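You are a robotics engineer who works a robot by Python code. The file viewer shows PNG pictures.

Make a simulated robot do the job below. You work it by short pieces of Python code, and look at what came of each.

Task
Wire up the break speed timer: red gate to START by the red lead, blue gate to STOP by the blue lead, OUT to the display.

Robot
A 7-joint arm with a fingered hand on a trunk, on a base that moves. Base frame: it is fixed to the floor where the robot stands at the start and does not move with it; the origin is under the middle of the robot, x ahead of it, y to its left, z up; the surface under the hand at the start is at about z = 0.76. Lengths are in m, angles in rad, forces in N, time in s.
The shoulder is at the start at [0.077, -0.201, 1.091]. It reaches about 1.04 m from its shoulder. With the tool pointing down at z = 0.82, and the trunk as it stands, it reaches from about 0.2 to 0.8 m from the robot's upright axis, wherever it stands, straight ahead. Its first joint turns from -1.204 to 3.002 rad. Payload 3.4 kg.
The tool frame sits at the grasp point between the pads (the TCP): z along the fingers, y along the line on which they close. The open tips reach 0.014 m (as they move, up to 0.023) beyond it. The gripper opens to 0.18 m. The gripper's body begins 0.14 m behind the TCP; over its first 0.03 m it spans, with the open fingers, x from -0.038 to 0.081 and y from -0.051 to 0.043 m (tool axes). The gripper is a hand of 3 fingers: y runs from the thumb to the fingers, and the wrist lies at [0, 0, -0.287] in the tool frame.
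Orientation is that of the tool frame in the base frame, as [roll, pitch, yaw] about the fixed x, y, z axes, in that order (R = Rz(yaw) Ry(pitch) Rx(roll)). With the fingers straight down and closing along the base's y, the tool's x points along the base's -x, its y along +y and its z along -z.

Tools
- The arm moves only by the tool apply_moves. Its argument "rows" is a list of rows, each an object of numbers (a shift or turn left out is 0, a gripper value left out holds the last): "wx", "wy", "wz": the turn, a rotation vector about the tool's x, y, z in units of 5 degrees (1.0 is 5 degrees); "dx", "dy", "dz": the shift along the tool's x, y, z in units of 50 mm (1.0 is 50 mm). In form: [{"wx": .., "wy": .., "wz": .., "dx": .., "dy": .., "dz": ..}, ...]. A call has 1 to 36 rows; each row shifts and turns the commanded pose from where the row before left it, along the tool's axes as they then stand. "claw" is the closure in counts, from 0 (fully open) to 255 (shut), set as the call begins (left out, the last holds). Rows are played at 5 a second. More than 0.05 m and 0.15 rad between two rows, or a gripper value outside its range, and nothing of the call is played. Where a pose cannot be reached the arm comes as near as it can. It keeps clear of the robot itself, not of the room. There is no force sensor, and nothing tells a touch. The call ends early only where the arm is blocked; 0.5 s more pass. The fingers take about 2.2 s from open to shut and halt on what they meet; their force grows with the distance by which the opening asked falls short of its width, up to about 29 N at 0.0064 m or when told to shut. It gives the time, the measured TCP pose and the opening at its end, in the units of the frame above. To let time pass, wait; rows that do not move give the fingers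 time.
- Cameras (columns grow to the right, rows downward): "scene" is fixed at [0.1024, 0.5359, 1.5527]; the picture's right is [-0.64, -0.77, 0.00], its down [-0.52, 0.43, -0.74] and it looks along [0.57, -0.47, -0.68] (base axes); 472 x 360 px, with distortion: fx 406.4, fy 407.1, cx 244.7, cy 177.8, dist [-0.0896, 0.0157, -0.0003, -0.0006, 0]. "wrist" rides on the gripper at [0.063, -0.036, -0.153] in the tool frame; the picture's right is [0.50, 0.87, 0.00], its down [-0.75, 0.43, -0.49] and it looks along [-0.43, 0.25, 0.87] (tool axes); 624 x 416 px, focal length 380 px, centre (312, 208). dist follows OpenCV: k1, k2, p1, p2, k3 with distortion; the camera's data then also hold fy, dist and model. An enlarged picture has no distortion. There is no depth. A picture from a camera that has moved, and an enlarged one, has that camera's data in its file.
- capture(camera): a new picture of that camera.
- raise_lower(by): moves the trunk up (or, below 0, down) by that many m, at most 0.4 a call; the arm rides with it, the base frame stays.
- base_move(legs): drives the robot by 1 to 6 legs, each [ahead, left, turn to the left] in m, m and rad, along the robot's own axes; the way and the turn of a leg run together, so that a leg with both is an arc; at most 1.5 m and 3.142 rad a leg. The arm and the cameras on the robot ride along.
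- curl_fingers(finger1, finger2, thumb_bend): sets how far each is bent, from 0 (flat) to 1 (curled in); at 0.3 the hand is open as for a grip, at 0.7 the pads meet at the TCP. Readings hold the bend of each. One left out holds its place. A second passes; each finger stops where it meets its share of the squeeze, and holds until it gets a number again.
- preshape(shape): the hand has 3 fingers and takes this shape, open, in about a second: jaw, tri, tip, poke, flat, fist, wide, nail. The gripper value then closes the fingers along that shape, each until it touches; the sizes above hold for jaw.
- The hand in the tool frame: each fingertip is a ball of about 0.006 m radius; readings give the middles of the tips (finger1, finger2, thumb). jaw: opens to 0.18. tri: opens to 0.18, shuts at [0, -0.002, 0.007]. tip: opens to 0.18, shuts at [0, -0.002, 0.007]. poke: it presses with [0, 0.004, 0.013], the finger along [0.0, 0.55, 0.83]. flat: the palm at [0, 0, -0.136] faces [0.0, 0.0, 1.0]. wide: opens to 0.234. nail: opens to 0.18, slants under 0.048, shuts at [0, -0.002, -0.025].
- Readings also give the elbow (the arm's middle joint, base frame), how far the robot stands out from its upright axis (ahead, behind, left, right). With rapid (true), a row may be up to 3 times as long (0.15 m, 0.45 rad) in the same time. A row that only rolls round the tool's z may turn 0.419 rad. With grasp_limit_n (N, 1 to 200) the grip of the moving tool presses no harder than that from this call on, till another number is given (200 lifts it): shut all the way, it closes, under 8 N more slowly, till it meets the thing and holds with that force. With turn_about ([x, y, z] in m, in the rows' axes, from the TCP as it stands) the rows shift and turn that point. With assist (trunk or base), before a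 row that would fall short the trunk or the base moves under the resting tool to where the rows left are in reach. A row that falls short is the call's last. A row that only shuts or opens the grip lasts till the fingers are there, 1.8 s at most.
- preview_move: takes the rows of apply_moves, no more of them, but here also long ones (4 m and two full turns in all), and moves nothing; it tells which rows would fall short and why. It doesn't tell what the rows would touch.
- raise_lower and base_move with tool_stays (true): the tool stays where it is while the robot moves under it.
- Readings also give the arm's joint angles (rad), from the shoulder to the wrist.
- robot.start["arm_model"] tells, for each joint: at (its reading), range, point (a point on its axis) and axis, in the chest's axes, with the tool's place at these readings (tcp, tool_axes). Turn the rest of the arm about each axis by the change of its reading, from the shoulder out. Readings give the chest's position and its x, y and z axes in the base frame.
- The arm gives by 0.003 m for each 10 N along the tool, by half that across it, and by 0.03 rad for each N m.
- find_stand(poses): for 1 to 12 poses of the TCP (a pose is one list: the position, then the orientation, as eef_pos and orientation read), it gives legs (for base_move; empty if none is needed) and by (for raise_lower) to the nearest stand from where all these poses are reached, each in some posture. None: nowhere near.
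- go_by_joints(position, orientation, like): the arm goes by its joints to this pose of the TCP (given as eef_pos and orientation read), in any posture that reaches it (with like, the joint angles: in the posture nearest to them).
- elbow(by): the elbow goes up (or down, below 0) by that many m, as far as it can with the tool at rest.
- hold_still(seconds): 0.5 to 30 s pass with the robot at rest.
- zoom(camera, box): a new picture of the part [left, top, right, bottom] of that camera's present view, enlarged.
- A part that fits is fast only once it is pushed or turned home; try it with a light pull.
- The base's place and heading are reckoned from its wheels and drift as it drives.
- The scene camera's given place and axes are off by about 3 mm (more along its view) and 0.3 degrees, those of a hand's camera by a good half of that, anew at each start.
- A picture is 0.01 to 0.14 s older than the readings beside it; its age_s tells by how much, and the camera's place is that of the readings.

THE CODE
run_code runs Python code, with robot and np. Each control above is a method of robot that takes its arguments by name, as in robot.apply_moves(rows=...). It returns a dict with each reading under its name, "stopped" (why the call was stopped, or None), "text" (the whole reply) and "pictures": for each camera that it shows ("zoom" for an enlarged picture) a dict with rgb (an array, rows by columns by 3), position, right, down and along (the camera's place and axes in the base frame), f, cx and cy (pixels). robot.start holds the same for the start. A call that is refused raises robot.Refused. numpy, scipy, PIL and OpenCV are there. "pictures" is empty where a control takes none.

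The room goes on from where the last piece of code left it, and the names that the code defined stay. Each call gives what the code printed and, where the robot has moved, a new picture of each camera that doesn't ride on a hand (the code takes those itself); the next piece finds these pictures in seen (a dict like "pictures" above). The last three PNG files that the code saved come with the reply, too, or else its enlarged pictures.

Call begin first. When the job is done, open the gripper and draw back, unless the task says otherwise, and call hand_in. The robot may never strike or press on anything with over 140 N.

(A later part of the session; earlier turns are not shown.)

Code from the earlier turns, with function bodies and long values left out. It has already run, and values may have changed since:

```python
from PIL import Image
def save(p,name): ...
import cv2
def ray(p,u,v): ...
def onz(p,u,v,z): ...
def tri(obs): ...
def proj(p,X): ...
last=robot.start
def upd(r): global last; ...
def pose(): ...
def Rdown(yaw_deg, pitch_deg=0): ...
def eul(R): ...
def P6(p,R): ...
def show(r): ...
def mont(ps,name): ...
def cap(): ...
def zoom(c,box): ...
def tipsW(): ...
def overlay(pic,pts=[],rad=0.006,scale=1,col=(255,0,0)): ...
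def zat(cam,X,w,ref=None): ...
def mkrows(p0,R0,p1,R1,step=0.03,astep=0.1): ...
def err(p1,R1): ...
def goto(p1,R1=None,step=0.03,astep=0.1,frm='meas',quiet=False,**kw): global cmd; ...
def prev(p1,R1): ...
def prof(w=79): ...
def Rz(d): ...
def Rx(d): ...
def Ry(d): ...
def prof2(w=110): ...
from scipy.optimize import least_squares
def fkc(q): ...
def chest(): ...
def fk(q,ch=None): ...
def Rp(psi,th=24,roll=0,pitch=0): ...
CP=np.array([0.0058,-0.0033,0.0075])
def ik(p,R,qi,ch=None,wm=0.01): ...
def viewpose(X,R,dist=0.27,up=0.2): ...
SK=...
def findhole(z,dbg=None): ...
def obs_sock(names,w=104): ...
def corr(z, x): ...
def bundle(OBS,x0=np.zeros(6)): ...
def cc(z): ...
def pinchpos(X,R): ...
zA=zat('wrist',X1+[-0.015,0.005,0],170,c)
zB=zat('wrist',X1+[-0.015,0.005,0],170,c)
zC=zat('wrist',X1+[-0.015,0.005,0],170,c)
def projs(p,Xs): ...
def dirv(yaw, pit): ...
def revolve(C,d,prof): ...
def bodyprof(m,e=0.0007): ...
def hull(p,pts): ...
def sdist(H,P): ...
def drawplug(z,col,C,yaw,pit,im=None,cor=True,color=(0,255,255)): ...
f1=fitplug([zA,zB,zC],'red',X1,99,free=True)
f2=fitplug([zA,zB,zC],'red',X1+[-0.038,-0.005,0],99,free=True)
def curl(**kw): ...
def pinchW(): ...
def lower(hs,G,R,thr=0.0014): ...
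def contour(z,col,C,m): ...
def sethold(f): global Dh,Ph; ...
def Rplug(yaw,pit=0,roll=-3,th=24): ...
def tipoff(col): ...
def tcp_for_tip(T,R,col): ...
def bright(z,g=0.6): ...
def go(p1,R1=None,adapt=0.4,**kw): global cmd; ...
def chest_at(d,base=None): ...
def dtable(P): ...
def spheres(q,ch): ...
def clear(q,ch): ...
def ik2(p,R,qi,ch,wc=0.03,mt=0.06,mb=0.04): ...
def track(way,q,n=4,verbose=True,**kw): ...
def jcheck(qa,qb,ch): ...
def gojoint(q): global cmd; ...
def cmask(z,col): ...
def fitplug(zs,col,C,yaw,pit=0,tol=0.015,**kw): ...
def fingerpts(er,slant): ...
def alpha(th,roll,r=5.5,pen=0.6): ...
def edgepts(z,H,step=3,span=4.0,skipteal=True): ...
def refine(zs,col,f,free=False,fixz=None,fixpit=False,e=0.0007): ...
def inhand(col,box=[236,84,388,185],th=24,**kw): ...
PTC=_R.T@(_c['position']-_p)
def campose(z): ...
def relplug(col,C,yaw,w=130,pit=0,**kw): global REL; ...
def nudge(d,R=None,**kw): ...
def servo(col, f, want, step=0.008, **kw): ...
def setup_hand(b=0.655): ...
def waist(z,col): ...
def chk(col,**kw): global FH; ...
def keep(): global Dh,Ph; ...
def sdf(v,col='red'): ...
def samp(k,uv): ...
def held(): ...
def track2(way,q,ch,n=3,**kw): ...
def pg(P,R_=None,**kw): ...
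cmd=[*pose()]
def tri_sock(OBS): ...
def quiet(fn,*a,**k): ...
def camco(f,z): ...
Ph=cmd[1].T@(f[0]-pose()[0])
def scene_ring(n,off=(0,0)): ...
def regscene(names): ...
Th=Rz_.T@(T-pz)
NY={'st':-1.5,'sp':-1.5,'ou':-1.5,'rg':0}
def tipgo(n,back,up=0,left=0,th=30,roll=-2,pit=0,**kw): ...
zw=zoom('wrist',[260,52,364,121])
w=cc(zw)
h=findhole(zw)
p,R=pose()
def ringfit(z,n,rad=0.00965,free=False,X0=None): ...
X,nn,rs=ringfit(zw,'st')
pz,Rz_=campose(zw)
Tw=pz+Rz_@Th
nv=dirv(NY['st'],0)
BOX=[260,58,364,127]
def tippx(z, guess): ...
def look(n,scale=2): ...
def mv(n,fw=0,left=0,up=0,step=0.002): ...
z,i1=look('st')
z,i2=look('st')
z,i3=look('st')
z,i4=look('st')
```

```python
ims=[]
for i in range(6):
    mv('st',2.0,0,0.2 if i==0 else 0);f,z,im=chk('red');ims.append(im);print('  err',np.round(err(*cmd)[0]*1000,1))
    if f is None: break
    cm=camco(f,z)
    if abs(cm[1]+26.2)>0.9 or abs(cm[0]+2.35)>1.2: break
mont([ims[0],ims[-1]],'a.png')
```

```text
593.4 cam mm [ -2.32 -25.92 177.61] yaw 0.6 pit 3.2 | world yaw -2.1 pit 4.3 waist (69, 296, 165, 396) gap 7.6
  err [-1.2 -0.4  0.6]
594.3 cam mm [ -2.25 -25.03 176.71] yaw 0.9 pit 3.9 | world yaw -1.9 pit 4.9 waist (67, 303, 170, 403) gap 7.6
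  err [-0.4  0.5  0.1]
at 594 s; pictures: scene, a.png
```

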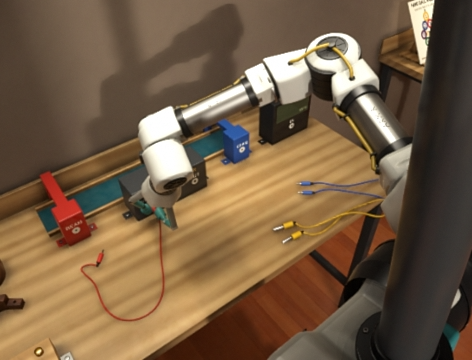

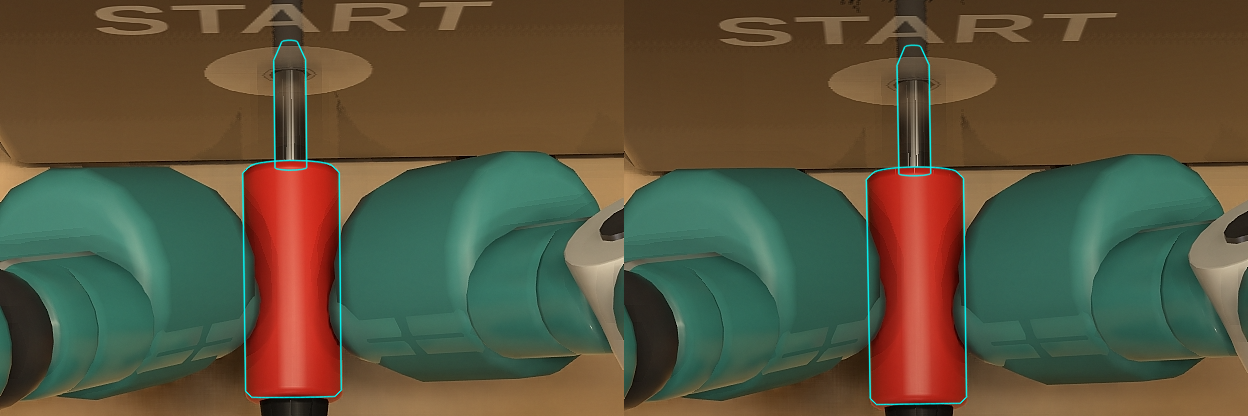

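```python
ims=[]
for i in range(2):
    mv('st',1.5,0,0.5 if i==0 else 0);f,z,im=chk('red');ims.append(cv2.resize(bright(z,0.7)[:,150:460],None,fx=1.8,fy=1.8,interpolation=cv2.INTER_CUBIC));print('  err',np.round(err(*cmd)[0]*1000,1),last['fingertips'])
    if f is None: break
mont(ims,'a.png')
```

```text
FIT FAILED fit far from guess
  err [-0.4 -1.  -1.3] [[0.0101, 0.0051, 0.0073], [-0.0071, 0.0039, -0.0248], [-0.0006, -0.0131, 0.0061]]
at 596 s; pictures: scene, bad.png, a.png
```

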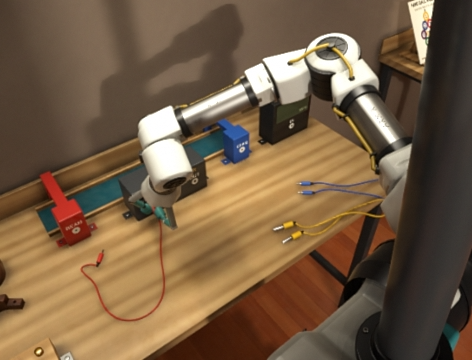

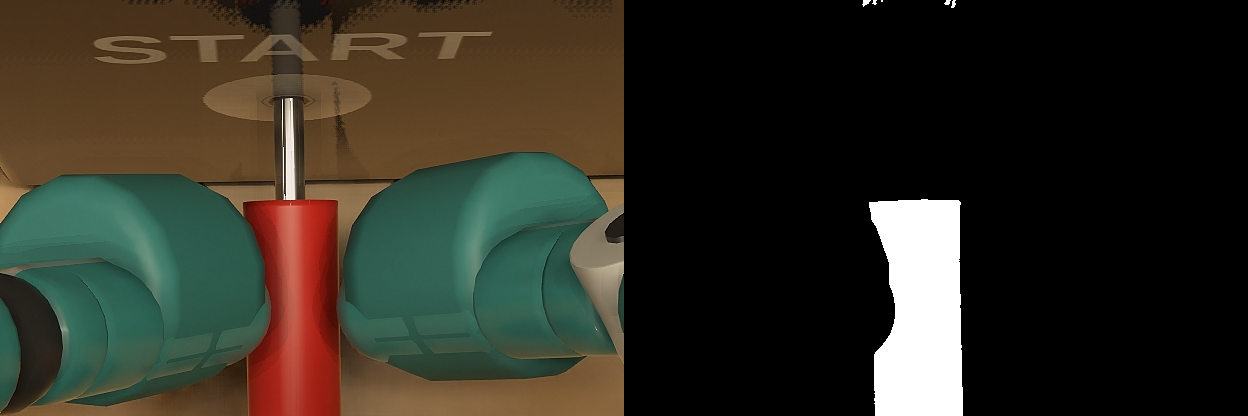

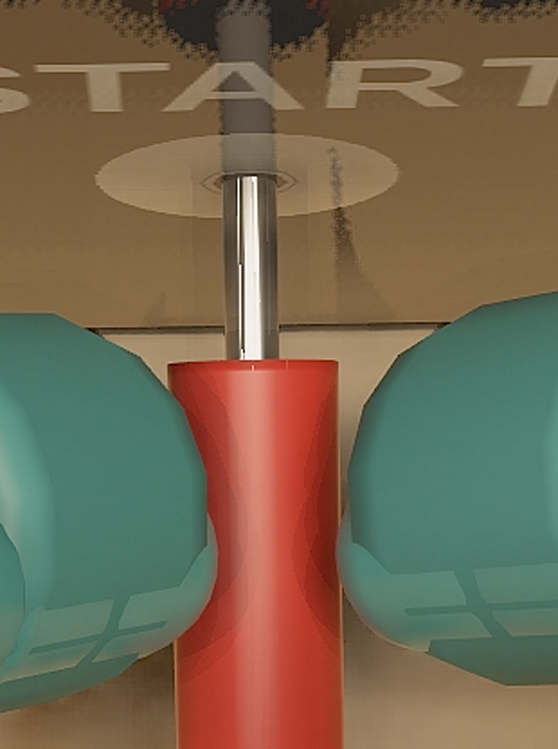

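```python
curl(finger1=0.655,thumb_bend=0.655);upd(robot.hold_still(seconds=0.5))
z=zoom('wrist',[226,84,398,199]);w=cc(z)
C0=SK['st']-dirv(-1.5,12)*0.024
f=fitplug([z],'red',C0,-1.5,12);f=refine([z],'red',f)
pz,Rz_=campose(z);print('rel',(f[0]-pz-Rz_@CP)*1000,'cam',camco(f,z),'hole line at face',f[0]+dirv(f[1],f[2])*((SK['st'][0]-f[0][0])/dirv(f[1],f[2])[0]))
Image.fromarray(cv2.resize(drawplug(z,'red',*f),None,fx=1.6,fy=1.6,interpolation=cv2.INTER_CUBIC)).save('a.png');save(zat('scene',pinchW(),79),'b.png')
```

```text
bend [0.65, 0.74, 0.65] tips [[0.0153, 0.0081, 0.007], [-0.0071, 0.0039, -0.0248], [-0.0004, -0.0182, 0.0072]] gap 0.0186
plug [0.7973 0.2543 0.795 ] yaw -1.8 pit 8.5 [] med res mm 0.089
refined [0.7957 0.2545 0.803 ] yaw -1.7 pit 11.2 [] n 180 med px 0.26
rel [-1.5419  3.9211 -4.73  ] cam [ -2.3214 -22.8708 181.7146] hole line at face [0.8192 0.2538 0.8076]
at 597 s; pictures: scene, a.png, b.png
```

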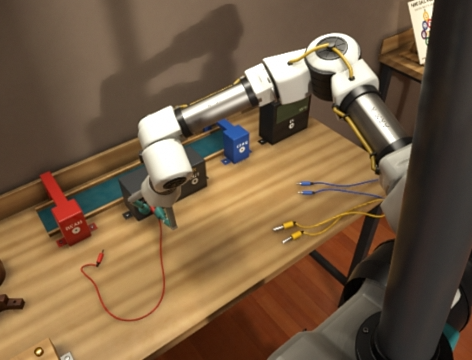

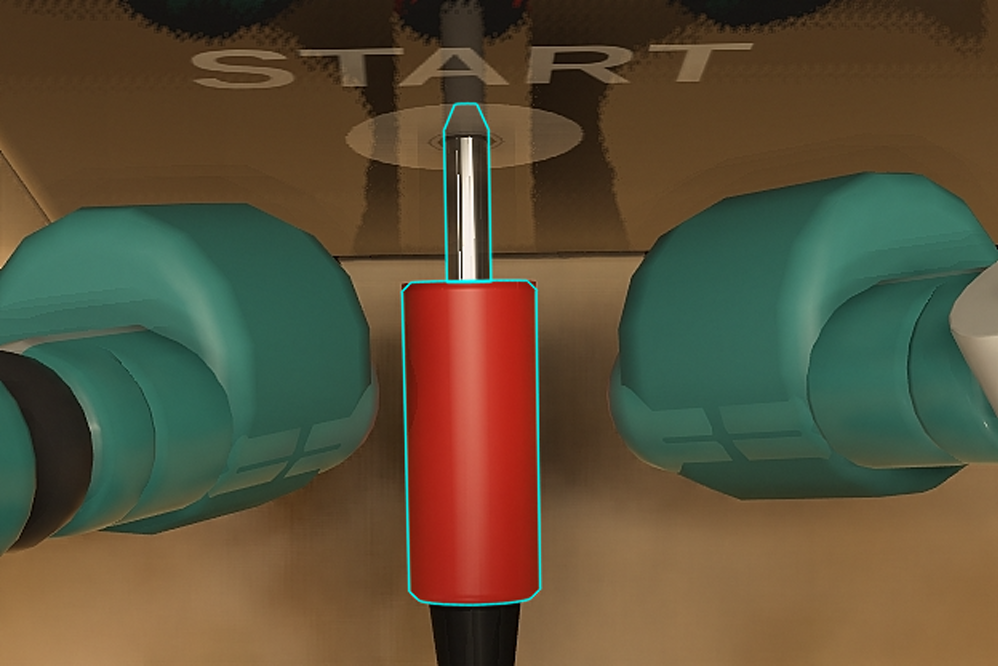

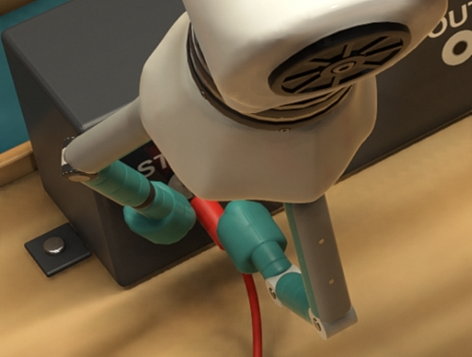

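```python
WB=[226,84,398,199]
def seeplug(col,f,box=WB,**kw):
    z=zoom('wrist',box)
    try: g=quiet(refine,[z],col,quiet(fitplug,[z],col,f[0],f[1],f[2],tol=0.02,**kw),**kw)
    except Exception as e:
        print('FIT FAILED',e);return None,z,np.asarray(z['rgb']).astype(np.uint8)
    t=last['fingertips'];print(last['time_s'],'cam',np.round(camco(g,z),1),'yaw',round(g[1],1),'pit',round(g[2],1),'at',g[0],'gap',round(np.linalg.norm(np.array(t[0])-t[2])*1000-12,1))
    return g,z,drawplug(z,col,*g)
def camservo(f,z,want,frac=(1,1,1),step=0.003):
    w=cc(z);C=np.c_[w['right'],w['down'],w['along']];d=C@((camco(f,z)-np.array(want))*np.array(frac))/1000;print('  move',np.round(d*1000,1));nudge(d,step=step)
P=cmd[0]+cmd[1]@CP;R=Rp(-1.5,24,-2);pg(P+[-0.005,0.0015,0],R,adapt=0,astep=0.04,step=0.003)
f,z,im=seeplug('red',f)
camservo(f,z,[-0.4,-29.5,177]);f,z,im1=seeplug('red',f)
camservo(f,z,[-0.4,-28.5,171.5]);f,z,im2=seeplug('red',f)
mont([im1,im2],'a.png')
```

```text
at [0.7799 0.2543 0.8133] err mm [-1.5 -1.6 -0. ] deg [-0.28 -0.06 -0.23] w 0.0157
598.0 cam [ -1.5 -29.6 181. ] yaw -1.5 pit 9.6 at [0.7951 0.2547 0.8039] gap 18.8
  move [-0.3  0.9 -4. ]
598.8 cam [ -0.3 -29.  177.8] yaw -1.9 pit 9.6 at [0.7951 0.2531 0.8028] gap 18.8
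  move [-0.1 -0.4 -6.3]
599.9 cam [  0.2 -28.7 170.8] yaw -1.8 pit 9.6 at [0.7943 0.2535 0.804 ] gap 18.8
at 600 s; pictures: scene, a.png
```

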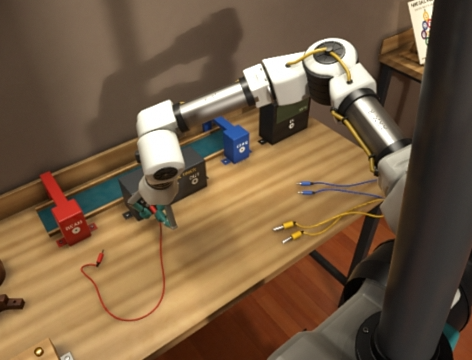

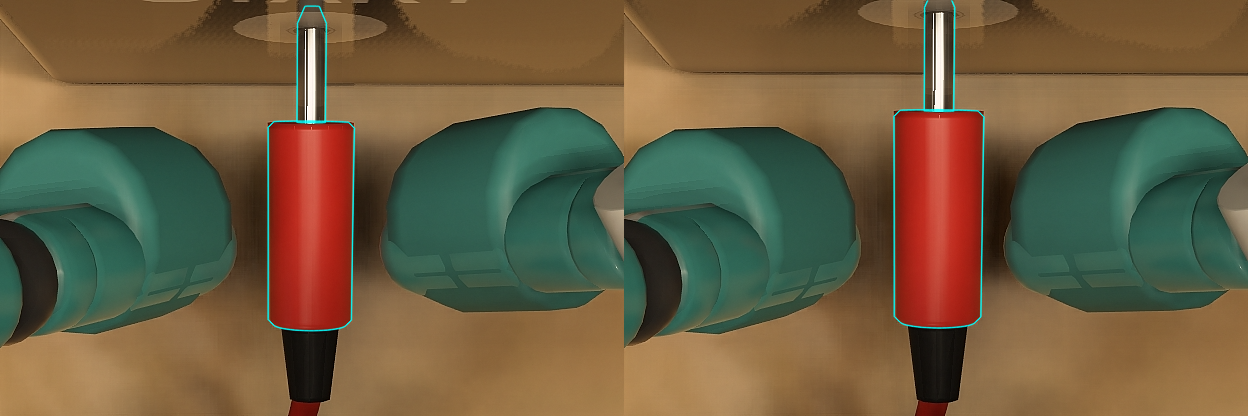

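```python
P=cmd[0]+cmd[1]@CP;R=Rp(-1.5,32,-2);pg(P,R,adapt=0,astep=0.035,step=0.003)
f,z,im=seeplug('red',f)
camservo(f,z,[-0.4,-28.5,171.3]);f,z,im1=seeplug('red',f)
curl(finger1=0.668,thumb_bend=0.668);f,z,im2=seeplug('red',f)
mont([im1,im2],'a.png')
```

```text
at [0.7801 0.2571 0.8019] err mm [-0.4  0.7  0.2] deg [-0.02  0.1   0.05] w 0.0157
601.2 cam [  1.3 -28.5 171.6] yaw -1.5 pit 11.3 at [0.796  0.2538 0.8038] gap 18.8
  move [-0.1 -1.7 -0.2]
601.8 cam [ -1.2 -28.6 171.2] yaw -1.2 pit 11.7 at [0.7956 0.2523 0.8039] gap 18.8
bend [0.66, 0.74, 0.66] tips [[0.0129, 0.0077, 0.0069], [-0.0071, 0.0039, -0.0248], [-0.0003, -0.0161, 0.0071]] gap 0.0152
602.6 cam [ -1.4 -28.5 171. ] yaw -1.4 pit 10.9 at [0.7955 0.2523 0.8042] gap 15.2
at 603 s; pictures: scene, a.png
```

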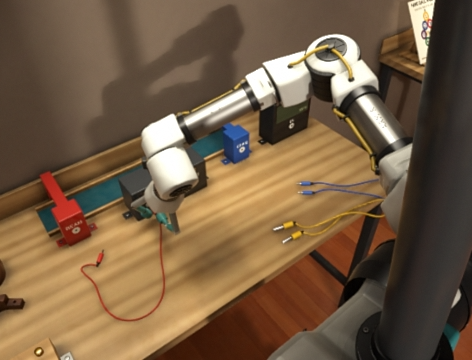

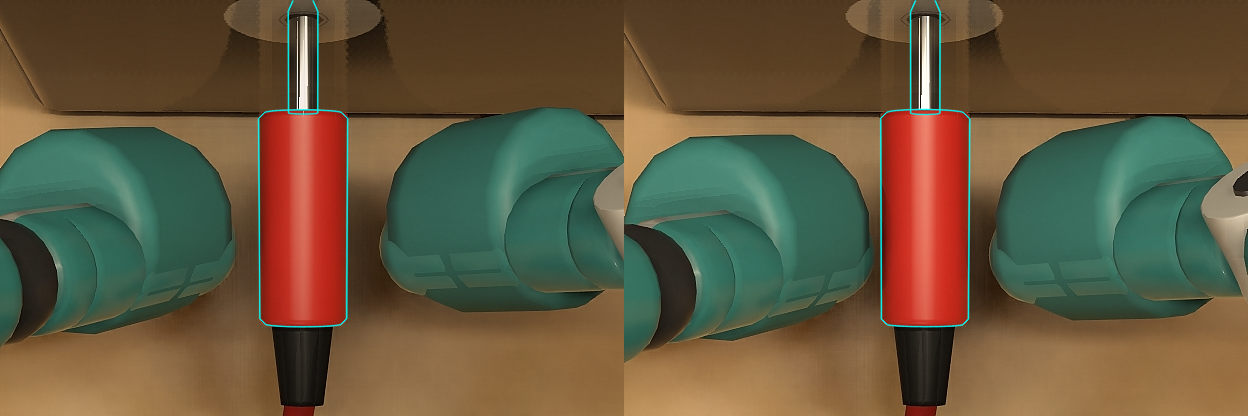

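```python
nudge([0.0005,0.0005,0]);upd(robot.apply_moves(rows=[{}],grasp_limit_n=18))
curl(finger1=0.678,thumb_bend=0.678);f,z,im1=seeplug('red',f)
curl(finger1=0.70,thumb_bend=0.70);f,z,im2=seeplug('red',f)
mont([im1,im2],'a.png')
```

```text
bend [0.67, 0.74, 0.67] tips [[0.0121, 0.0077, 0.0062], [-0.0071, 0.0039, -0.0248], [-0.0003, -0.0128, 0.0066]] gap 0.012
604.2 cam [ -0.5 -27.6 169.9] yaw -0.9 pit 9.4 at [0.7946 0.2526 0.8046] gap 12.0
bend [0.69, 0.74, 0.7] tips [[0.0075, 0.0032, 0.0076], [-0.0071, 0.0039, -0.0248], [-0.0002, -0.006, 0.0067]] gap 0.0
605.6 cam [  0.9 -22.8 163.6] yaw -4.1 pit 4.7 at [0.7896 0.2514 0.8107] gap 0.0
at 606 s; pictures: scene, a.png
```

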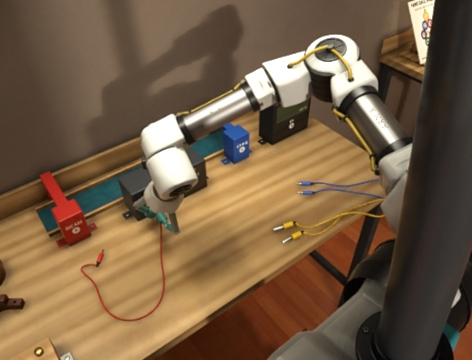

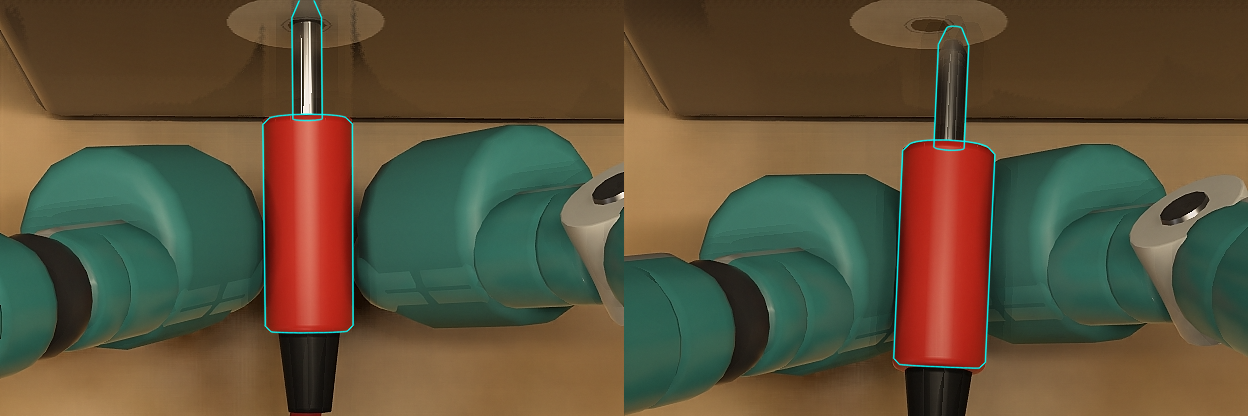

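```python
c=cap();mont([c,zoom('wrist',[216,110,408,238])],'a.png');save(zat('scene',pinchW(),70),'b.png');show(last)
```

```text
{'time_s': 605.6, 'eef_pos': [0.7809, 0.2556, 0.8006], 'orientation': [-2.873, -0.495, -0.609], 'width': 0.0002, 'bend': [0.69, 0.74, 0.7], 'fingertips': [[0.0075, 0.0032, 0.0076], [-0.0071, 0.0039, -0.0248], [-0.0002, -0.006, 0.0067]], 'joint angles': [1.972, 0.44, -2.03, 1.714, -1.981, 1.098, 0.398]}
at 606 s; pictures: a.png, b.png
```

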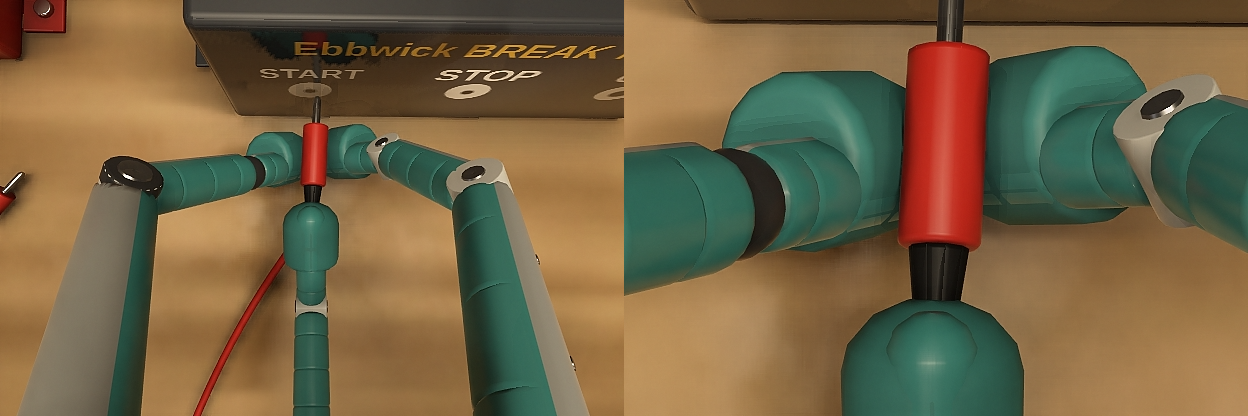

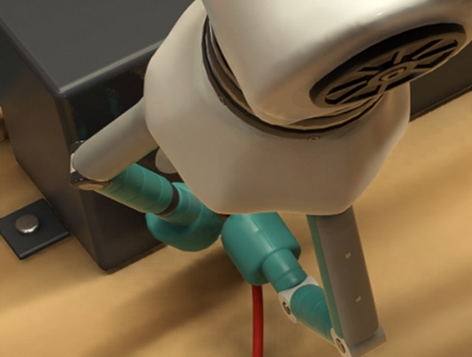

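```python
f,z,im=seeplug('red',f)
pz,Rz_=campose(z);Th=Rz_.T@(f[0]+dirv(f[1],f[2])*0.0265-pz);Dh=Rz_.T@dirv(f[1],f[2])
def rot_about_tip(dyaw,dpit,shift=(0,0,0),**kw):
    T=cmd[0]+cmd[1]@Th;d=cmd[1]@Dh;yaw=np.degrees(np.arctan2(d[1],d[0]))
    R=Rz(dyaw)@Rz(yaw)@Ry(-dpit)@Rz(-yaw)@cmd[1];go(T+np.array(shift)-R@Th,R,adapt=0,quiet=True,astep=0.03,step=0.002,**kw)
nudge([-0.004,0,0],step=0.002)
rot_about_tip(2.6,-3.5,(0,0.0025,-0.0045));upd(robot.hold_still(seconds=0.5))
f,z,im=seeplug('red',f)
BOX=[260,56,364,125]
z2,i1=look('st');mont([im,i1],'a.png');X,nn,rs=ringfit(z2,'st',rad=0.0095);print('ring',X,'tip',f[0]+dirv(f[1],f[2])*0.0265)
```

```text
605.6 cam [  1.1 -23.3 166.3] yaw -4.1 pit 3.9 at [0.7902 0.2511 0.8081] gap 0.0
608.2 cam [  1.  -23.8 167.6] yaw 0.6 pit -0.6 at [0.788  0.2545 0.8067] gap 0.7
608.2 ring (array([344.6, 135.2]), array([ 84.3, 263.5])) gap 0.0002
ring [0.8201 0.2538 0.8097] tip [0.8145 0.2547 0.8064]
at 608 s; pictures: scene, a.png
```

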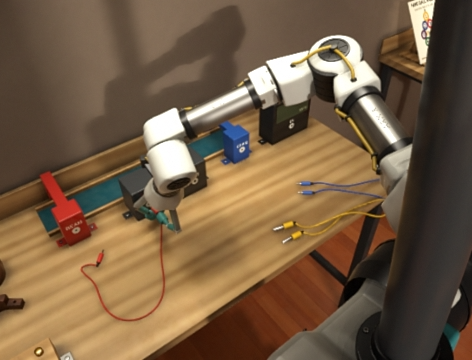

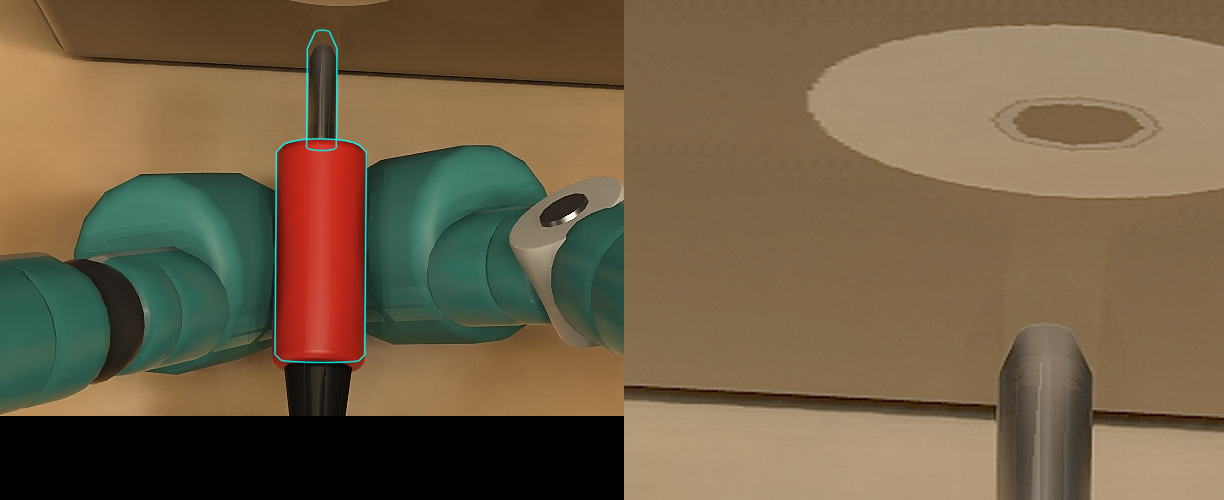

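```python
GEO={'red':dict(L=26.0,r=5.5,e=0.8,pl=13.6,pr=1.65,tl=1.8,tr=0.9,bl=10.0,br0=3.8,br1=2.8)}
def parts(g):
    L,r,e=g['L']/2,g['r'],g['e'];q=e*0.293
    body=[(-L,r-e),(-L+q,r-q),(-L+e,r),(L-e,r),(L-q,r-q),(L,r-e)]
    pin=[(L,g['pr']),(L+g['pl']-g['tl'],g['pr']),(L+g['pl'],g['tr'])]
    boot=[(-L,g['br0']),(-L-g['bl'],g['br1'])]
    return [np.array(p)/1000 for p in (body,pin,boot)]
def hulls(z,x,g,cut=None):
    d=dirv(x[3]*1000,x[4]*1000);return [hull(z,revolve(x[:3],d,p)) for p in parts(g)]
def fit2(zs,col,f,free=[],fixpit=False,usepin=True,useboot=True,spans=(8,4,3),extra=None,verbose=True):
    g=dict(GEO[col]);zs=[cc(z) for z in zs];x=np.r_[f[0],f[1]/1000,f[2]/1000,[g[k]/1000 for k in free]];pit=f[2]
    def G(x):
        for k,v in zip(free,x[5:]): g[k]=v*1000
        return g
    for span in spans:
        PS=[]
        for z in zs:
            Hs=hulls(z,x,G(x));row=[]
            for i,H in enumerate(Hs):
                if (i==1 and not usepin) or (i==2 and not useboot): row.append(None);continue
                P=edgepts(z,H,step=2 if i==1 else 3,span=span)
                if len(P):
                    for j,H2 in enumerate(Hs):
                        if j!=i and len(P): P=P[sdist(H2,P)>4]
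                if i==2 and len(P):
                    M=cv2.dilate(cmask(z,col),np.ones((11,11),np.uint8));P=P[M[P[:,1].astype(int),P[:,0].astype(int)]==0]
                row.append(P if len(P) else None)
            PS.append(row)
        def res(x):
            out=[]
            for z,row in zip(zs,PS):
                for H,P in zip(hulls(z,x,G(x)),row):
                    if P is not None: out.append(sdist(H,P)/(0.15*span))
            if fixpit: out.append([(x[4]*1000-pit)*10]*80)
            if extra: out.append(extra(x))
            return np.concatenate(out)
        s=least_squares(res,x,x_scale=0.001,loss='soft_l1' if span>4 else 'cauchy',max_nfev=40);x=s.x
    if verbose: print('fit2',x[:3],'yaw',round(x[3]*1000,1),'pit',round(x[4]*1000,1),{k:round(float(g[k]),2) for k in free},'n',len(s.fun),'med px',round(np.median(abs(s.fun))*0.15*span,2))
    if free: GEO['_last']=dict(g)
    return x[:3],x[3]*1000,x[4]*1000
def draw2(z,col,f,scale=1):
    im=np.asarray(z['rgb']).astype(np.uint8).copy()
    if scale!=1: im=cv2.resize(im,None,fx=scale,fy=scale,interpolation=cv2.INTER_CUBIC)
    for H in hulls(cc(z),np.r_[f[0],f[1]/1000,f[2]/1000],GEO[col]): cv2.polylines(im,[np.round(((H+.5)*scale-.5)*8).astype(np.int32)],True,(0,255,255),1,cv2.LINE_AA,3)
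    return im
FR=['L','r','e','pl','pr','tl','tr','bl','br0','br1'];gs=[]
for ff in (f1,f2):
    g=fit2([zA,zB,zC],'red',(ff[0],98,0),free=FR,fixpit=True,spans=(4,3,3));gs.append(GEO['_last'])
GEO['red']={k:(gs[0][k]+gs[1][k])/2 for k in gs[0]};GEO['blue']=GEO['red']
for zz in (zA,zB,zC): fit2([zz],'red',(g[0],98,0))
f=fit2([z],'red',(f[0]+[0,0,0.002],f[1],-6));Image.fromarray(draw2(z,'red',f,1.6)).save('a.png');print(camco(f,z))
```

```text
fit2 [0.6076 0.3354 0.7694] yaw 97.5 pit 0.0 {'L': 26.26, 'r': 5.45, 'e': 0.72, 'pl': 13.45, 'pr': 1.56, 'tl': 1.74, 'tr': 0.79, 'bl': 31.15, 'br0': 3.89, 'br1': 0.43} n 714 med px 0.33
fit2 [0.5694 0.3302 0.769 ] yaw 97.5 pit -0.0 {'L': 25.69, 'r': 5.44, 'e': 0.12, 'pl': 13.79, 'pr': 1.56, 'tl': 1.38, 'tr': 0.67, 'bl': 10.64, 'br0': 4.0, 'br1': 2.76} n 665 med px 0.28
fit2 [0.5693 0.3301 0.7685] yaw 99.1 pit -11.3 {} n 193 med px 0.16
fit2 [0.5693 0.3304 0.7686] yaw 97.6 pit 0.7 {} n 199 med px 0.16
fit2 [0.5695 0.33   0.7668] yaw 98.3 pit -10.3 {} n 229 med px 0.21
fit2 [0.7868 0.2547 0.8115] yaw -0.2 pit -8.3 {} n 172 med px 0.86
[  0.8959 -22.5458 162.836 ]
at 608 s; pictures: a.png
```

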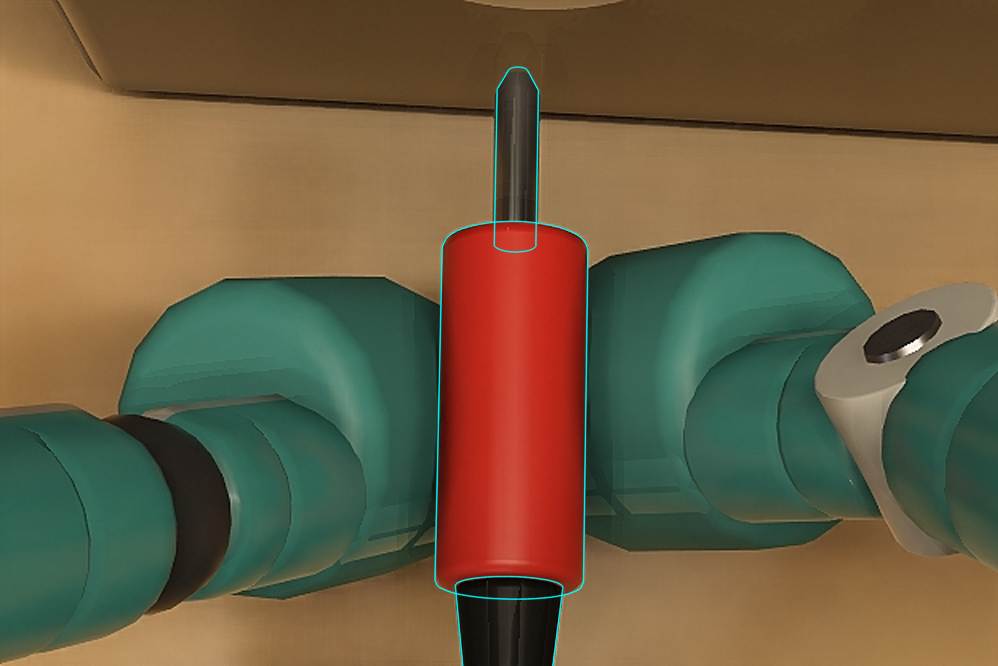

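```python
fS,zS=f,z
GEO['red']=dict(L=26.0,r=5.47,e=0.7,pl=13.6,pr=1.57,tl=1.6,tr=0.8,bl=10.0,br0=4.0,br1=2.75);gs=[]
for ff in (f1,f2):
    for zz in (zA,zB,zC):
        pass
    g=fit2([zA,zB,zC],'red',(ff[0],97.8,0),free=['L','r','pl'],fixpit=True,useboot=False,spans=(4,3,3));gs.append(GEO['_last'])
GEO['red']={k:(gs[0][k]+gs[1][k])/2 for k in gs[0]};GEO['blue']=GEO['red']
for ff in (f1,f2):
    for zz in (zA,zB,zC): fit2([zz],'red',(ff[0],98,0),useboot=False,spans=(4,3))
f=fit2([zS],'red',fS,useboot=False);print(camco(f,zS))
f=fit2([zS],'red',fS,useboot=True);print(camco(f,zS));Image.fromarray(draw2(zS,'red',f,1.6)).save('a.png')
```

```text
fit2 [0.6075 0.3356 0.7694] yaw 97.5 pit 0.0 {'L': 25.85, 'r': 5.46, 'pl': 13.42} n 599 med px 0.31
fit2 [0.5694 0.3301 0.7691] yaw 97.5 pit -0.0 {'L': 26.15, 'r': 5.45, 'pl': 13.55} n 583 med px 0.3
fit2 [0.6074 0.3357 0.767 ] yaw 97.8 pit 7.5 {} n 175 med px 0.18
fit2 [0.6073 0.3346 0.7709] yaw 97.5 pit -0.3 {} n 150 med px 0.21
fit2 [0.6078 0.3354 0.7672] yaw 97.6 pit -0.8 {} n 197 med px 0.23
fit2 [0.5693 0.3302 0.7691] yaw 97.4 pit 0.9 {} n 179 med px 0.25
fit2 [0.5693 0.3305 0.7686] yaw 97.6 pit 0.6 {} n 170 med px 0.19
fit2 [0.5696 0.33   0.7675] yaw 97.6 pit -1.1 {} n 205 med px 0.25
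fit2 [0.7869 0.2547 0.8115] yaw -0.2 pit -8.0 {} n 146 med px 0.88
[  0.9054 -22.6504 162.8819]
fit2 [0.7869 0.2547 0.8117] yaw -0.2 pit -8.2 {} n 172 med px 0.55
[  0.8953 -22.6053 162.6655]
at 608 s; pictures: a.png
```

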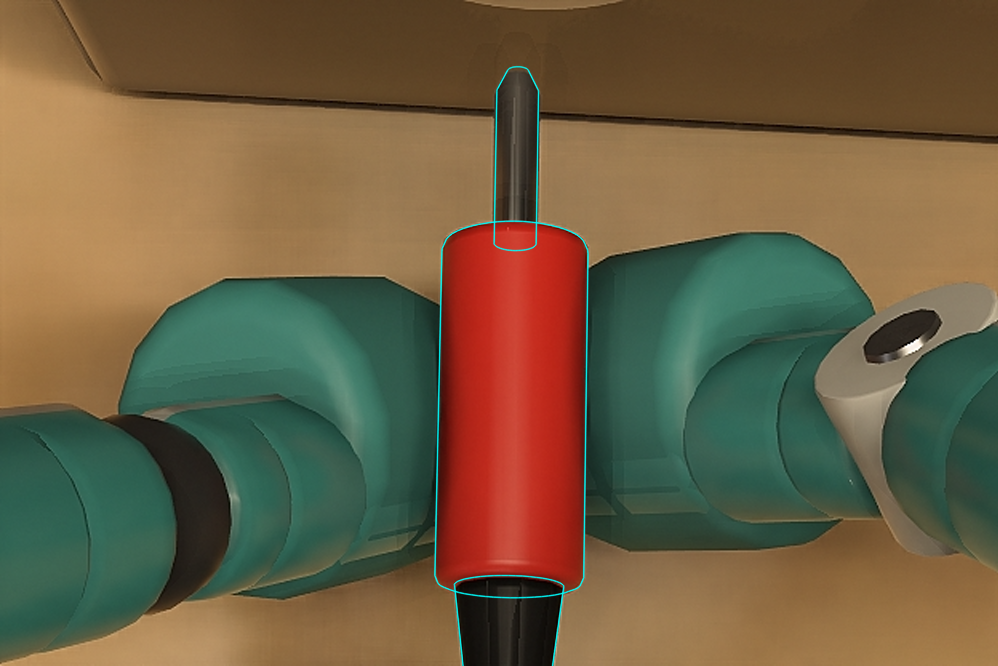

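```python
def tipof(col,f): return f[0]+dirv(f[1],f[2])*(GEO[col]['L']/2+GEO[col]['pl'])/1000
def sethold2(col,f,z):
    global Th,Dh,Ph
    pz,Rz_=campose(z);Ph=Rz_.T@(f[0]-pz);Th=Rz_.T@(tipof(col,f)-pz);Dh=Rz_.T@dirv(f[1],f[2])
def guess(z):
    pz,Rz_=campose(z);d=Rz_@Dh;return pz+Rz_@Ph,np.degrees(np.arctan2(d[1],d[0])),np.degrees(np.arcsin(d[2]))
def ringfit(z,n,rad=0.0095,skip=None):
    w=cc(z);nv=dirv(NY[n],0);a=np.cross([0,0,1],nv);b=np.array([0,0,1.]);h=findhole(z)
    X=SK[n].copy()
    if h and np.linalg.norm(np.array(h[0][0])-proj(w,X))<60: o,d=ray(w,*h[0][0]);X=o+d*((SK[n]-o)@d);spans=(5,3)
    else: spans=(14,8,4,3)
    th=np.linspace(0,2*np.pi,120,endpoint=False);circ=lambda X:X+rad*(np.outer(np.cos(th),a)+np.outer(np.sin(th),b))
    for span in spans:
        P=edgepts(z,projs(w,circ(X)),span=span,step=2)
        if skip is not None: P=P[sdist(skip,P)>5]
        s=least_squares(lambda x:sdist(projs(w,circ(x)),P)/(0.15*span),X,x_scale=0.001,loss='cauchy');X=s.x
    return X,projs(w,circ(X)),np.median(abs(s.fun))*0.15*span
AB=[214,56,410,187]
def align(n,col,usepin=True,box=None):
    global OFF,FA
    z=zoom('wrist',box or AB);f=fit2([z],col,guess(z),useboot=False,usepin=usepin,verbose=False);sethold2(col,f,z);FA=(f,z)
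    X,circ,rs=ringfit(z,n,skip=hulls(cc(z),np.r_[f[0],f[1]/1000,f[2]/1000],GEO[col])[1])
    OFF=Rz(NY[n]).T@(tipof(col,f)-X)*1000;t=last['fingertips']
    print(last['time_s'],'tip-ring fwd,left,up',np.round(OFF,1),'dyaw',round(f[1]-NY[n],1),'pit',round(f[2],1),'cam',np.round(camco(f,z),1),'ring',X,round(rs,2),'gap',round(np.linalg.norm(np.array(t[0])-t[2])*1000-12,1))
    im=draw2(z,col,f,1.5);cv2.polylines(im,[np.round(((circ+.5)*1.5-.5)*8).astype(np.int32)],True,(255,0,255),1,cv2.LINE_AA,3)
    return im
sethold2('red',f,zS)
rot_about_tip(-1.3,7.5,(0,-0.0005,0.001));upd(robot.hold_still(seconds=0.5))
im=align('st','red');Image.fromarray(im).save('a.png')
z2,i1=look('st');Image.fromarray(i1).save('b.png')
```

```text
610.1 tip-ring fwd,left,up [-14.9   0.4  23.2] dyaw -2.1 pit 1.9 cam [  0.2 -17.6 138.3] ring [0.8199 0.2535 0.8096] 0.13 gap 0.7
610.1 ring (array([332.7, 136. ]), array([116.6, 260.7])) gap 0.0002
at 610 s; pictures: scene, a.png, b.png
```

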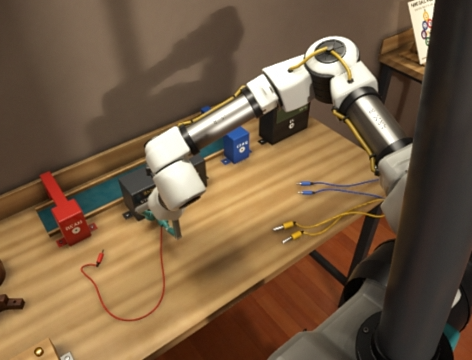

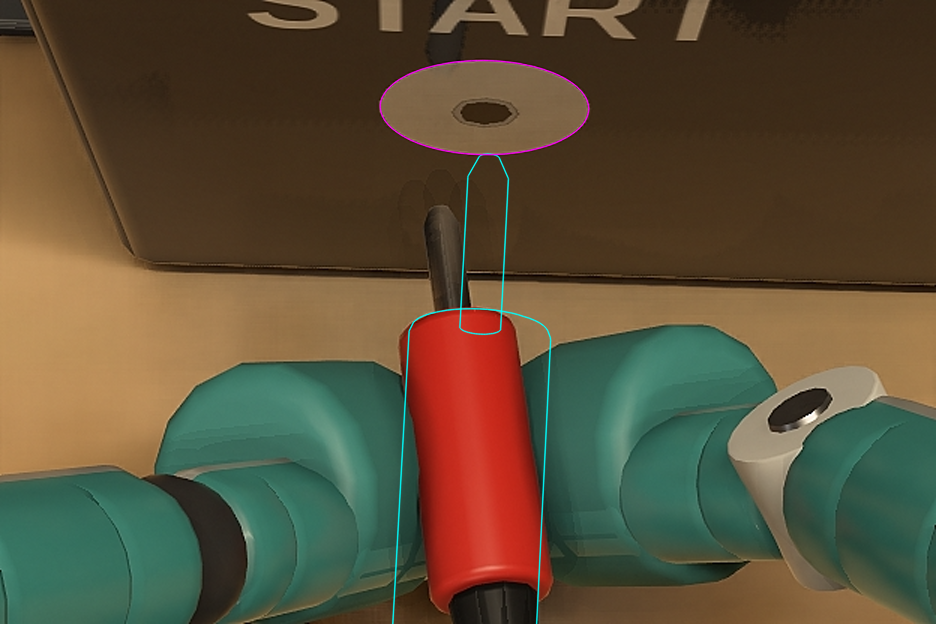

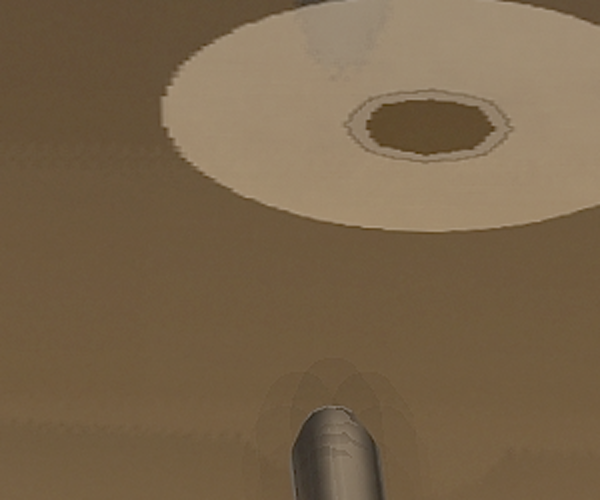

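```python
R=cmd[1];P=cmd[0]+R@CP
pg([0.755,0.255,0.79],R,step=0.004,adapt=0)
pg([0.745,0.255,0.773],Rp(-1.5,29,-2),step=0.003,astep=0.03,adapt=0);c0=cap()
curl(finger1=0.68,thumb_bend=0.68);curl(finger1=0.66,thumb_bend=0.66);curl(finger1=0.64,thumb_bend=0.64)
pg([0.745,0.255,0.81],step=0.006);c=cap();mont([c0,c],'a.png')
```

```text
at [0.7458 0.2563 0.794 ] err mm [0.6 1.1 1.9] deg [-0.06 -0.07 -0.28] w 0.0002
at [0.7356 0.2556 0.7751] err mm [ 0.1  0.2 -1.2] deg [-0.22 -0.11  0.1 ] w 0.0002
bend [0.68, 0.74, 0.68] tips [[0.0097, 0.0059, 0.0072], [-0.0071, 0.0039, -0.0248], [-0.0001, -0.0108, 0.0069]] gap 0.0074
bend [0.66, 0.74, 0.65] tips [[0.0127, 0.0084, 0.0072], [-0.0071, 0.0039, -0.0248], [0.0006, -0.0159, 0.0067]] gap 0.0152
bend [0.64, 0.74, 0.64] tips [[0.0171, 0.0097, 0.0067], [-0.0071, 0.0039, -0.0248], [0.0001, -0.0201, 0.007]] gap 0.0223
at [0.7356 0.2563 0.813 ] err mm [ 0.1  0.9 -0.3] deg [-0.22 -0.11  0.1 ] w 0.0192
at 619 s; pictures: scene, a.png
```

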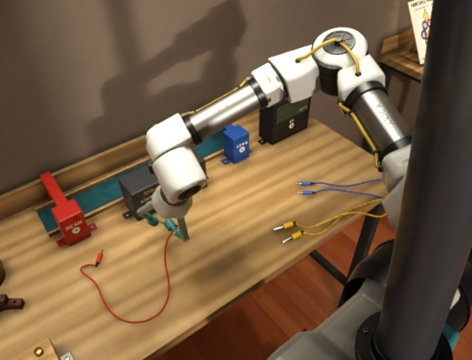

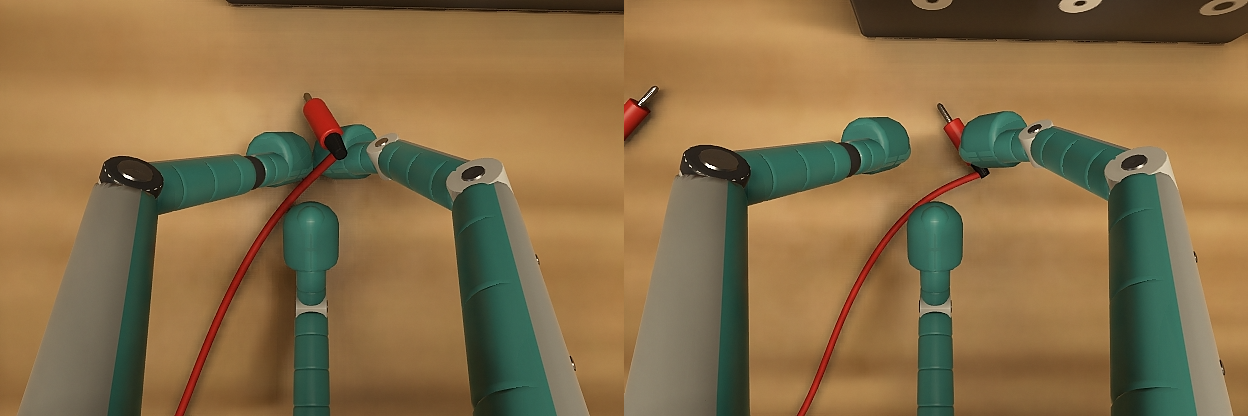

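```python
def see(col,f,w=150,fixpit=False,box=None,tol=0.02,coarse=True,usepin=True):
    z=zoom('wrist',box) if box else zat('wrist',f[0]+dirv(f[1],f[2])*0.006,w)
    g=quiet(fitplug,[z],col,f[0],f[1],f[2],tol=tol,fixpit=True) if coarse else f
    g=fit2([z],col,(g[0],g[1],f[2]),fixpit=fixpit,useboot=False,verbose=False,usepin=usepin)
    if np.linalg.norm(g[0]-f[0])>tol: raise Exception('fit ran away')
    t=last['fingertips'];print(last['time_s'],'cam',np.round(camco(g,z),1),'yaw',round(g[1],1),'pit',round(g[2],1),'at',g[0],'gap',round(np.linalg.norm(np.array(t[0])-t[2])*1000-12,1))
    return g,z
def approach(col,C,yaw,th=32,want=(-0.5,-26.5,176.0),b=0.657,roll=-2):
    R=Rp(yaw,th,roll);pg(np.array(C)+[0,0,0.045],R,quiet=True);quiet(curl,finger1=0.63,thumb_bend=0.63)
    f,z=see(col,(np.array(C),yaw,0),w=180,fixpit=True)
    R=Rp(f[1],th,roll);pg(f[0]+[0,0,0.025],R,quiet=True,step=0.012);quiet(curl,finger1=b,thumb_bend=b)
    f,z=see(col,f,w=170,fixpit=True)
    R=Rp(f[1],th,roll);pg(cmd[0]+cmd[1]@CP,R,quiet=True,adapt=0)
    for h in (0.012,0.005,0.0005):
        f,z=see(col,f,w=170,fixpit=True)
        w=cc(z);Cm=np.c_[w['right'],w['down'],w['along']];nudge(Cm@(camco(f,z)-np.array(want))/1000+[0,0,h],step=0.005)
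    f,z=see(col,f,w=170,fixpit=True)
    return f,z
C=onz(cc(c),960-624,137,0.769);print(C)
f,z=approach('red',C,29);mont([cap(),draw2(z,'red',f)],'a.png')
```

```text
[0.761  0.2372 0.769 ]
621.7 cam [ -3.3 -19.7 221.9] yaw 31.1 pit -0.0 at [0.7591 0.2362 0.768 ] gap 26.5
623.6 cam [ -2.4 -22.3 200.6] yaw 31.0 pit -0.0 at [0.7599 0.2368 0.7682] gap 18.5
623.9 cam [ -2.4 -22.3 200.6] yaw 31.0 pit -0.0 at [0.7599 0.2367 0.7683] gap 18.5
625.1 cam [ -1.3 -26.2 187.7] yaw 30.9 pit -0.0 at [0.7589 0.2368 0.7699] gap 18.5
625.9 cam [ -0.9 -26.6 181.1] yaw 30.9 pit -0.0 at [0.7588 0.2355 0.7696] gap 18.5
626.4 cam [ -0.8 -25.9 176.7] yaw 31.1 pit -0.0 at [0.7588 0.2351 0.7689] gap 18.5
at 626 s; pictures: scene, a.png
```

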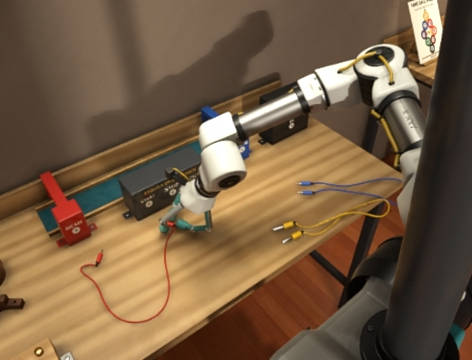

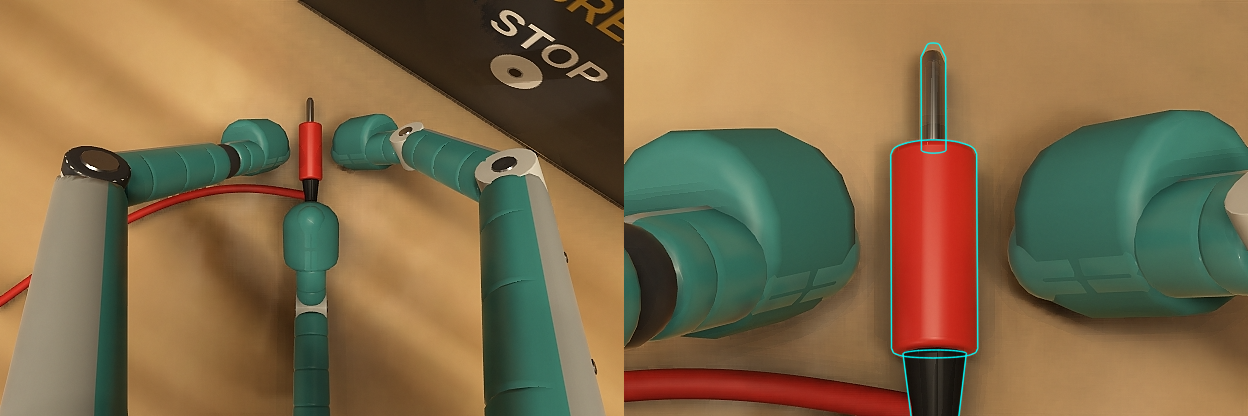

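```python
z=zoom('wrist',[250,92,374,175])
for p0 in (0,-4,-8):
    g=fit2([z],'red',(f[0],f[1],p0),useboot=False,spans=(12,6,3));print(camco(g,z))
g0=fit2([z],'red',(f[0],f[1],0),useboot=False,usepin=False,fixpit=True,spans=(6,3));print(camco(g0,z))
Image.fromarray(np.hstack([draw2(z,'red',g,2)[:,400:850],draw2(z,'red',g0,2)[:,400:850]])).save('a.png')
```

```text
fit2 [0.7587 0.235  0.7696] yaw 30.8 pit -6.1 {} n 285 med px 0.18
[ -0.753  -25.8536 176.0024]
fit2 [0.7587 0.235  0.7696] yaw 30.8 pit -6.1 {} n 285 med px 0.19
[ -0.7531 -25.8542 176.0054]
fit2 [0.7587 0.235  0.7696] yaw 30.8 pit -6.1 {} n 285 med px 0.19
[ -0.7531 -25.8539 176.0037]
fit2 [0.7586 0.235  0.7695] yaw 31.1 pit -0.0 {} n 268 med px 0.09
[ -0.7569 -25.8157 176.0662]
at 626 s; pictures: a.png
```

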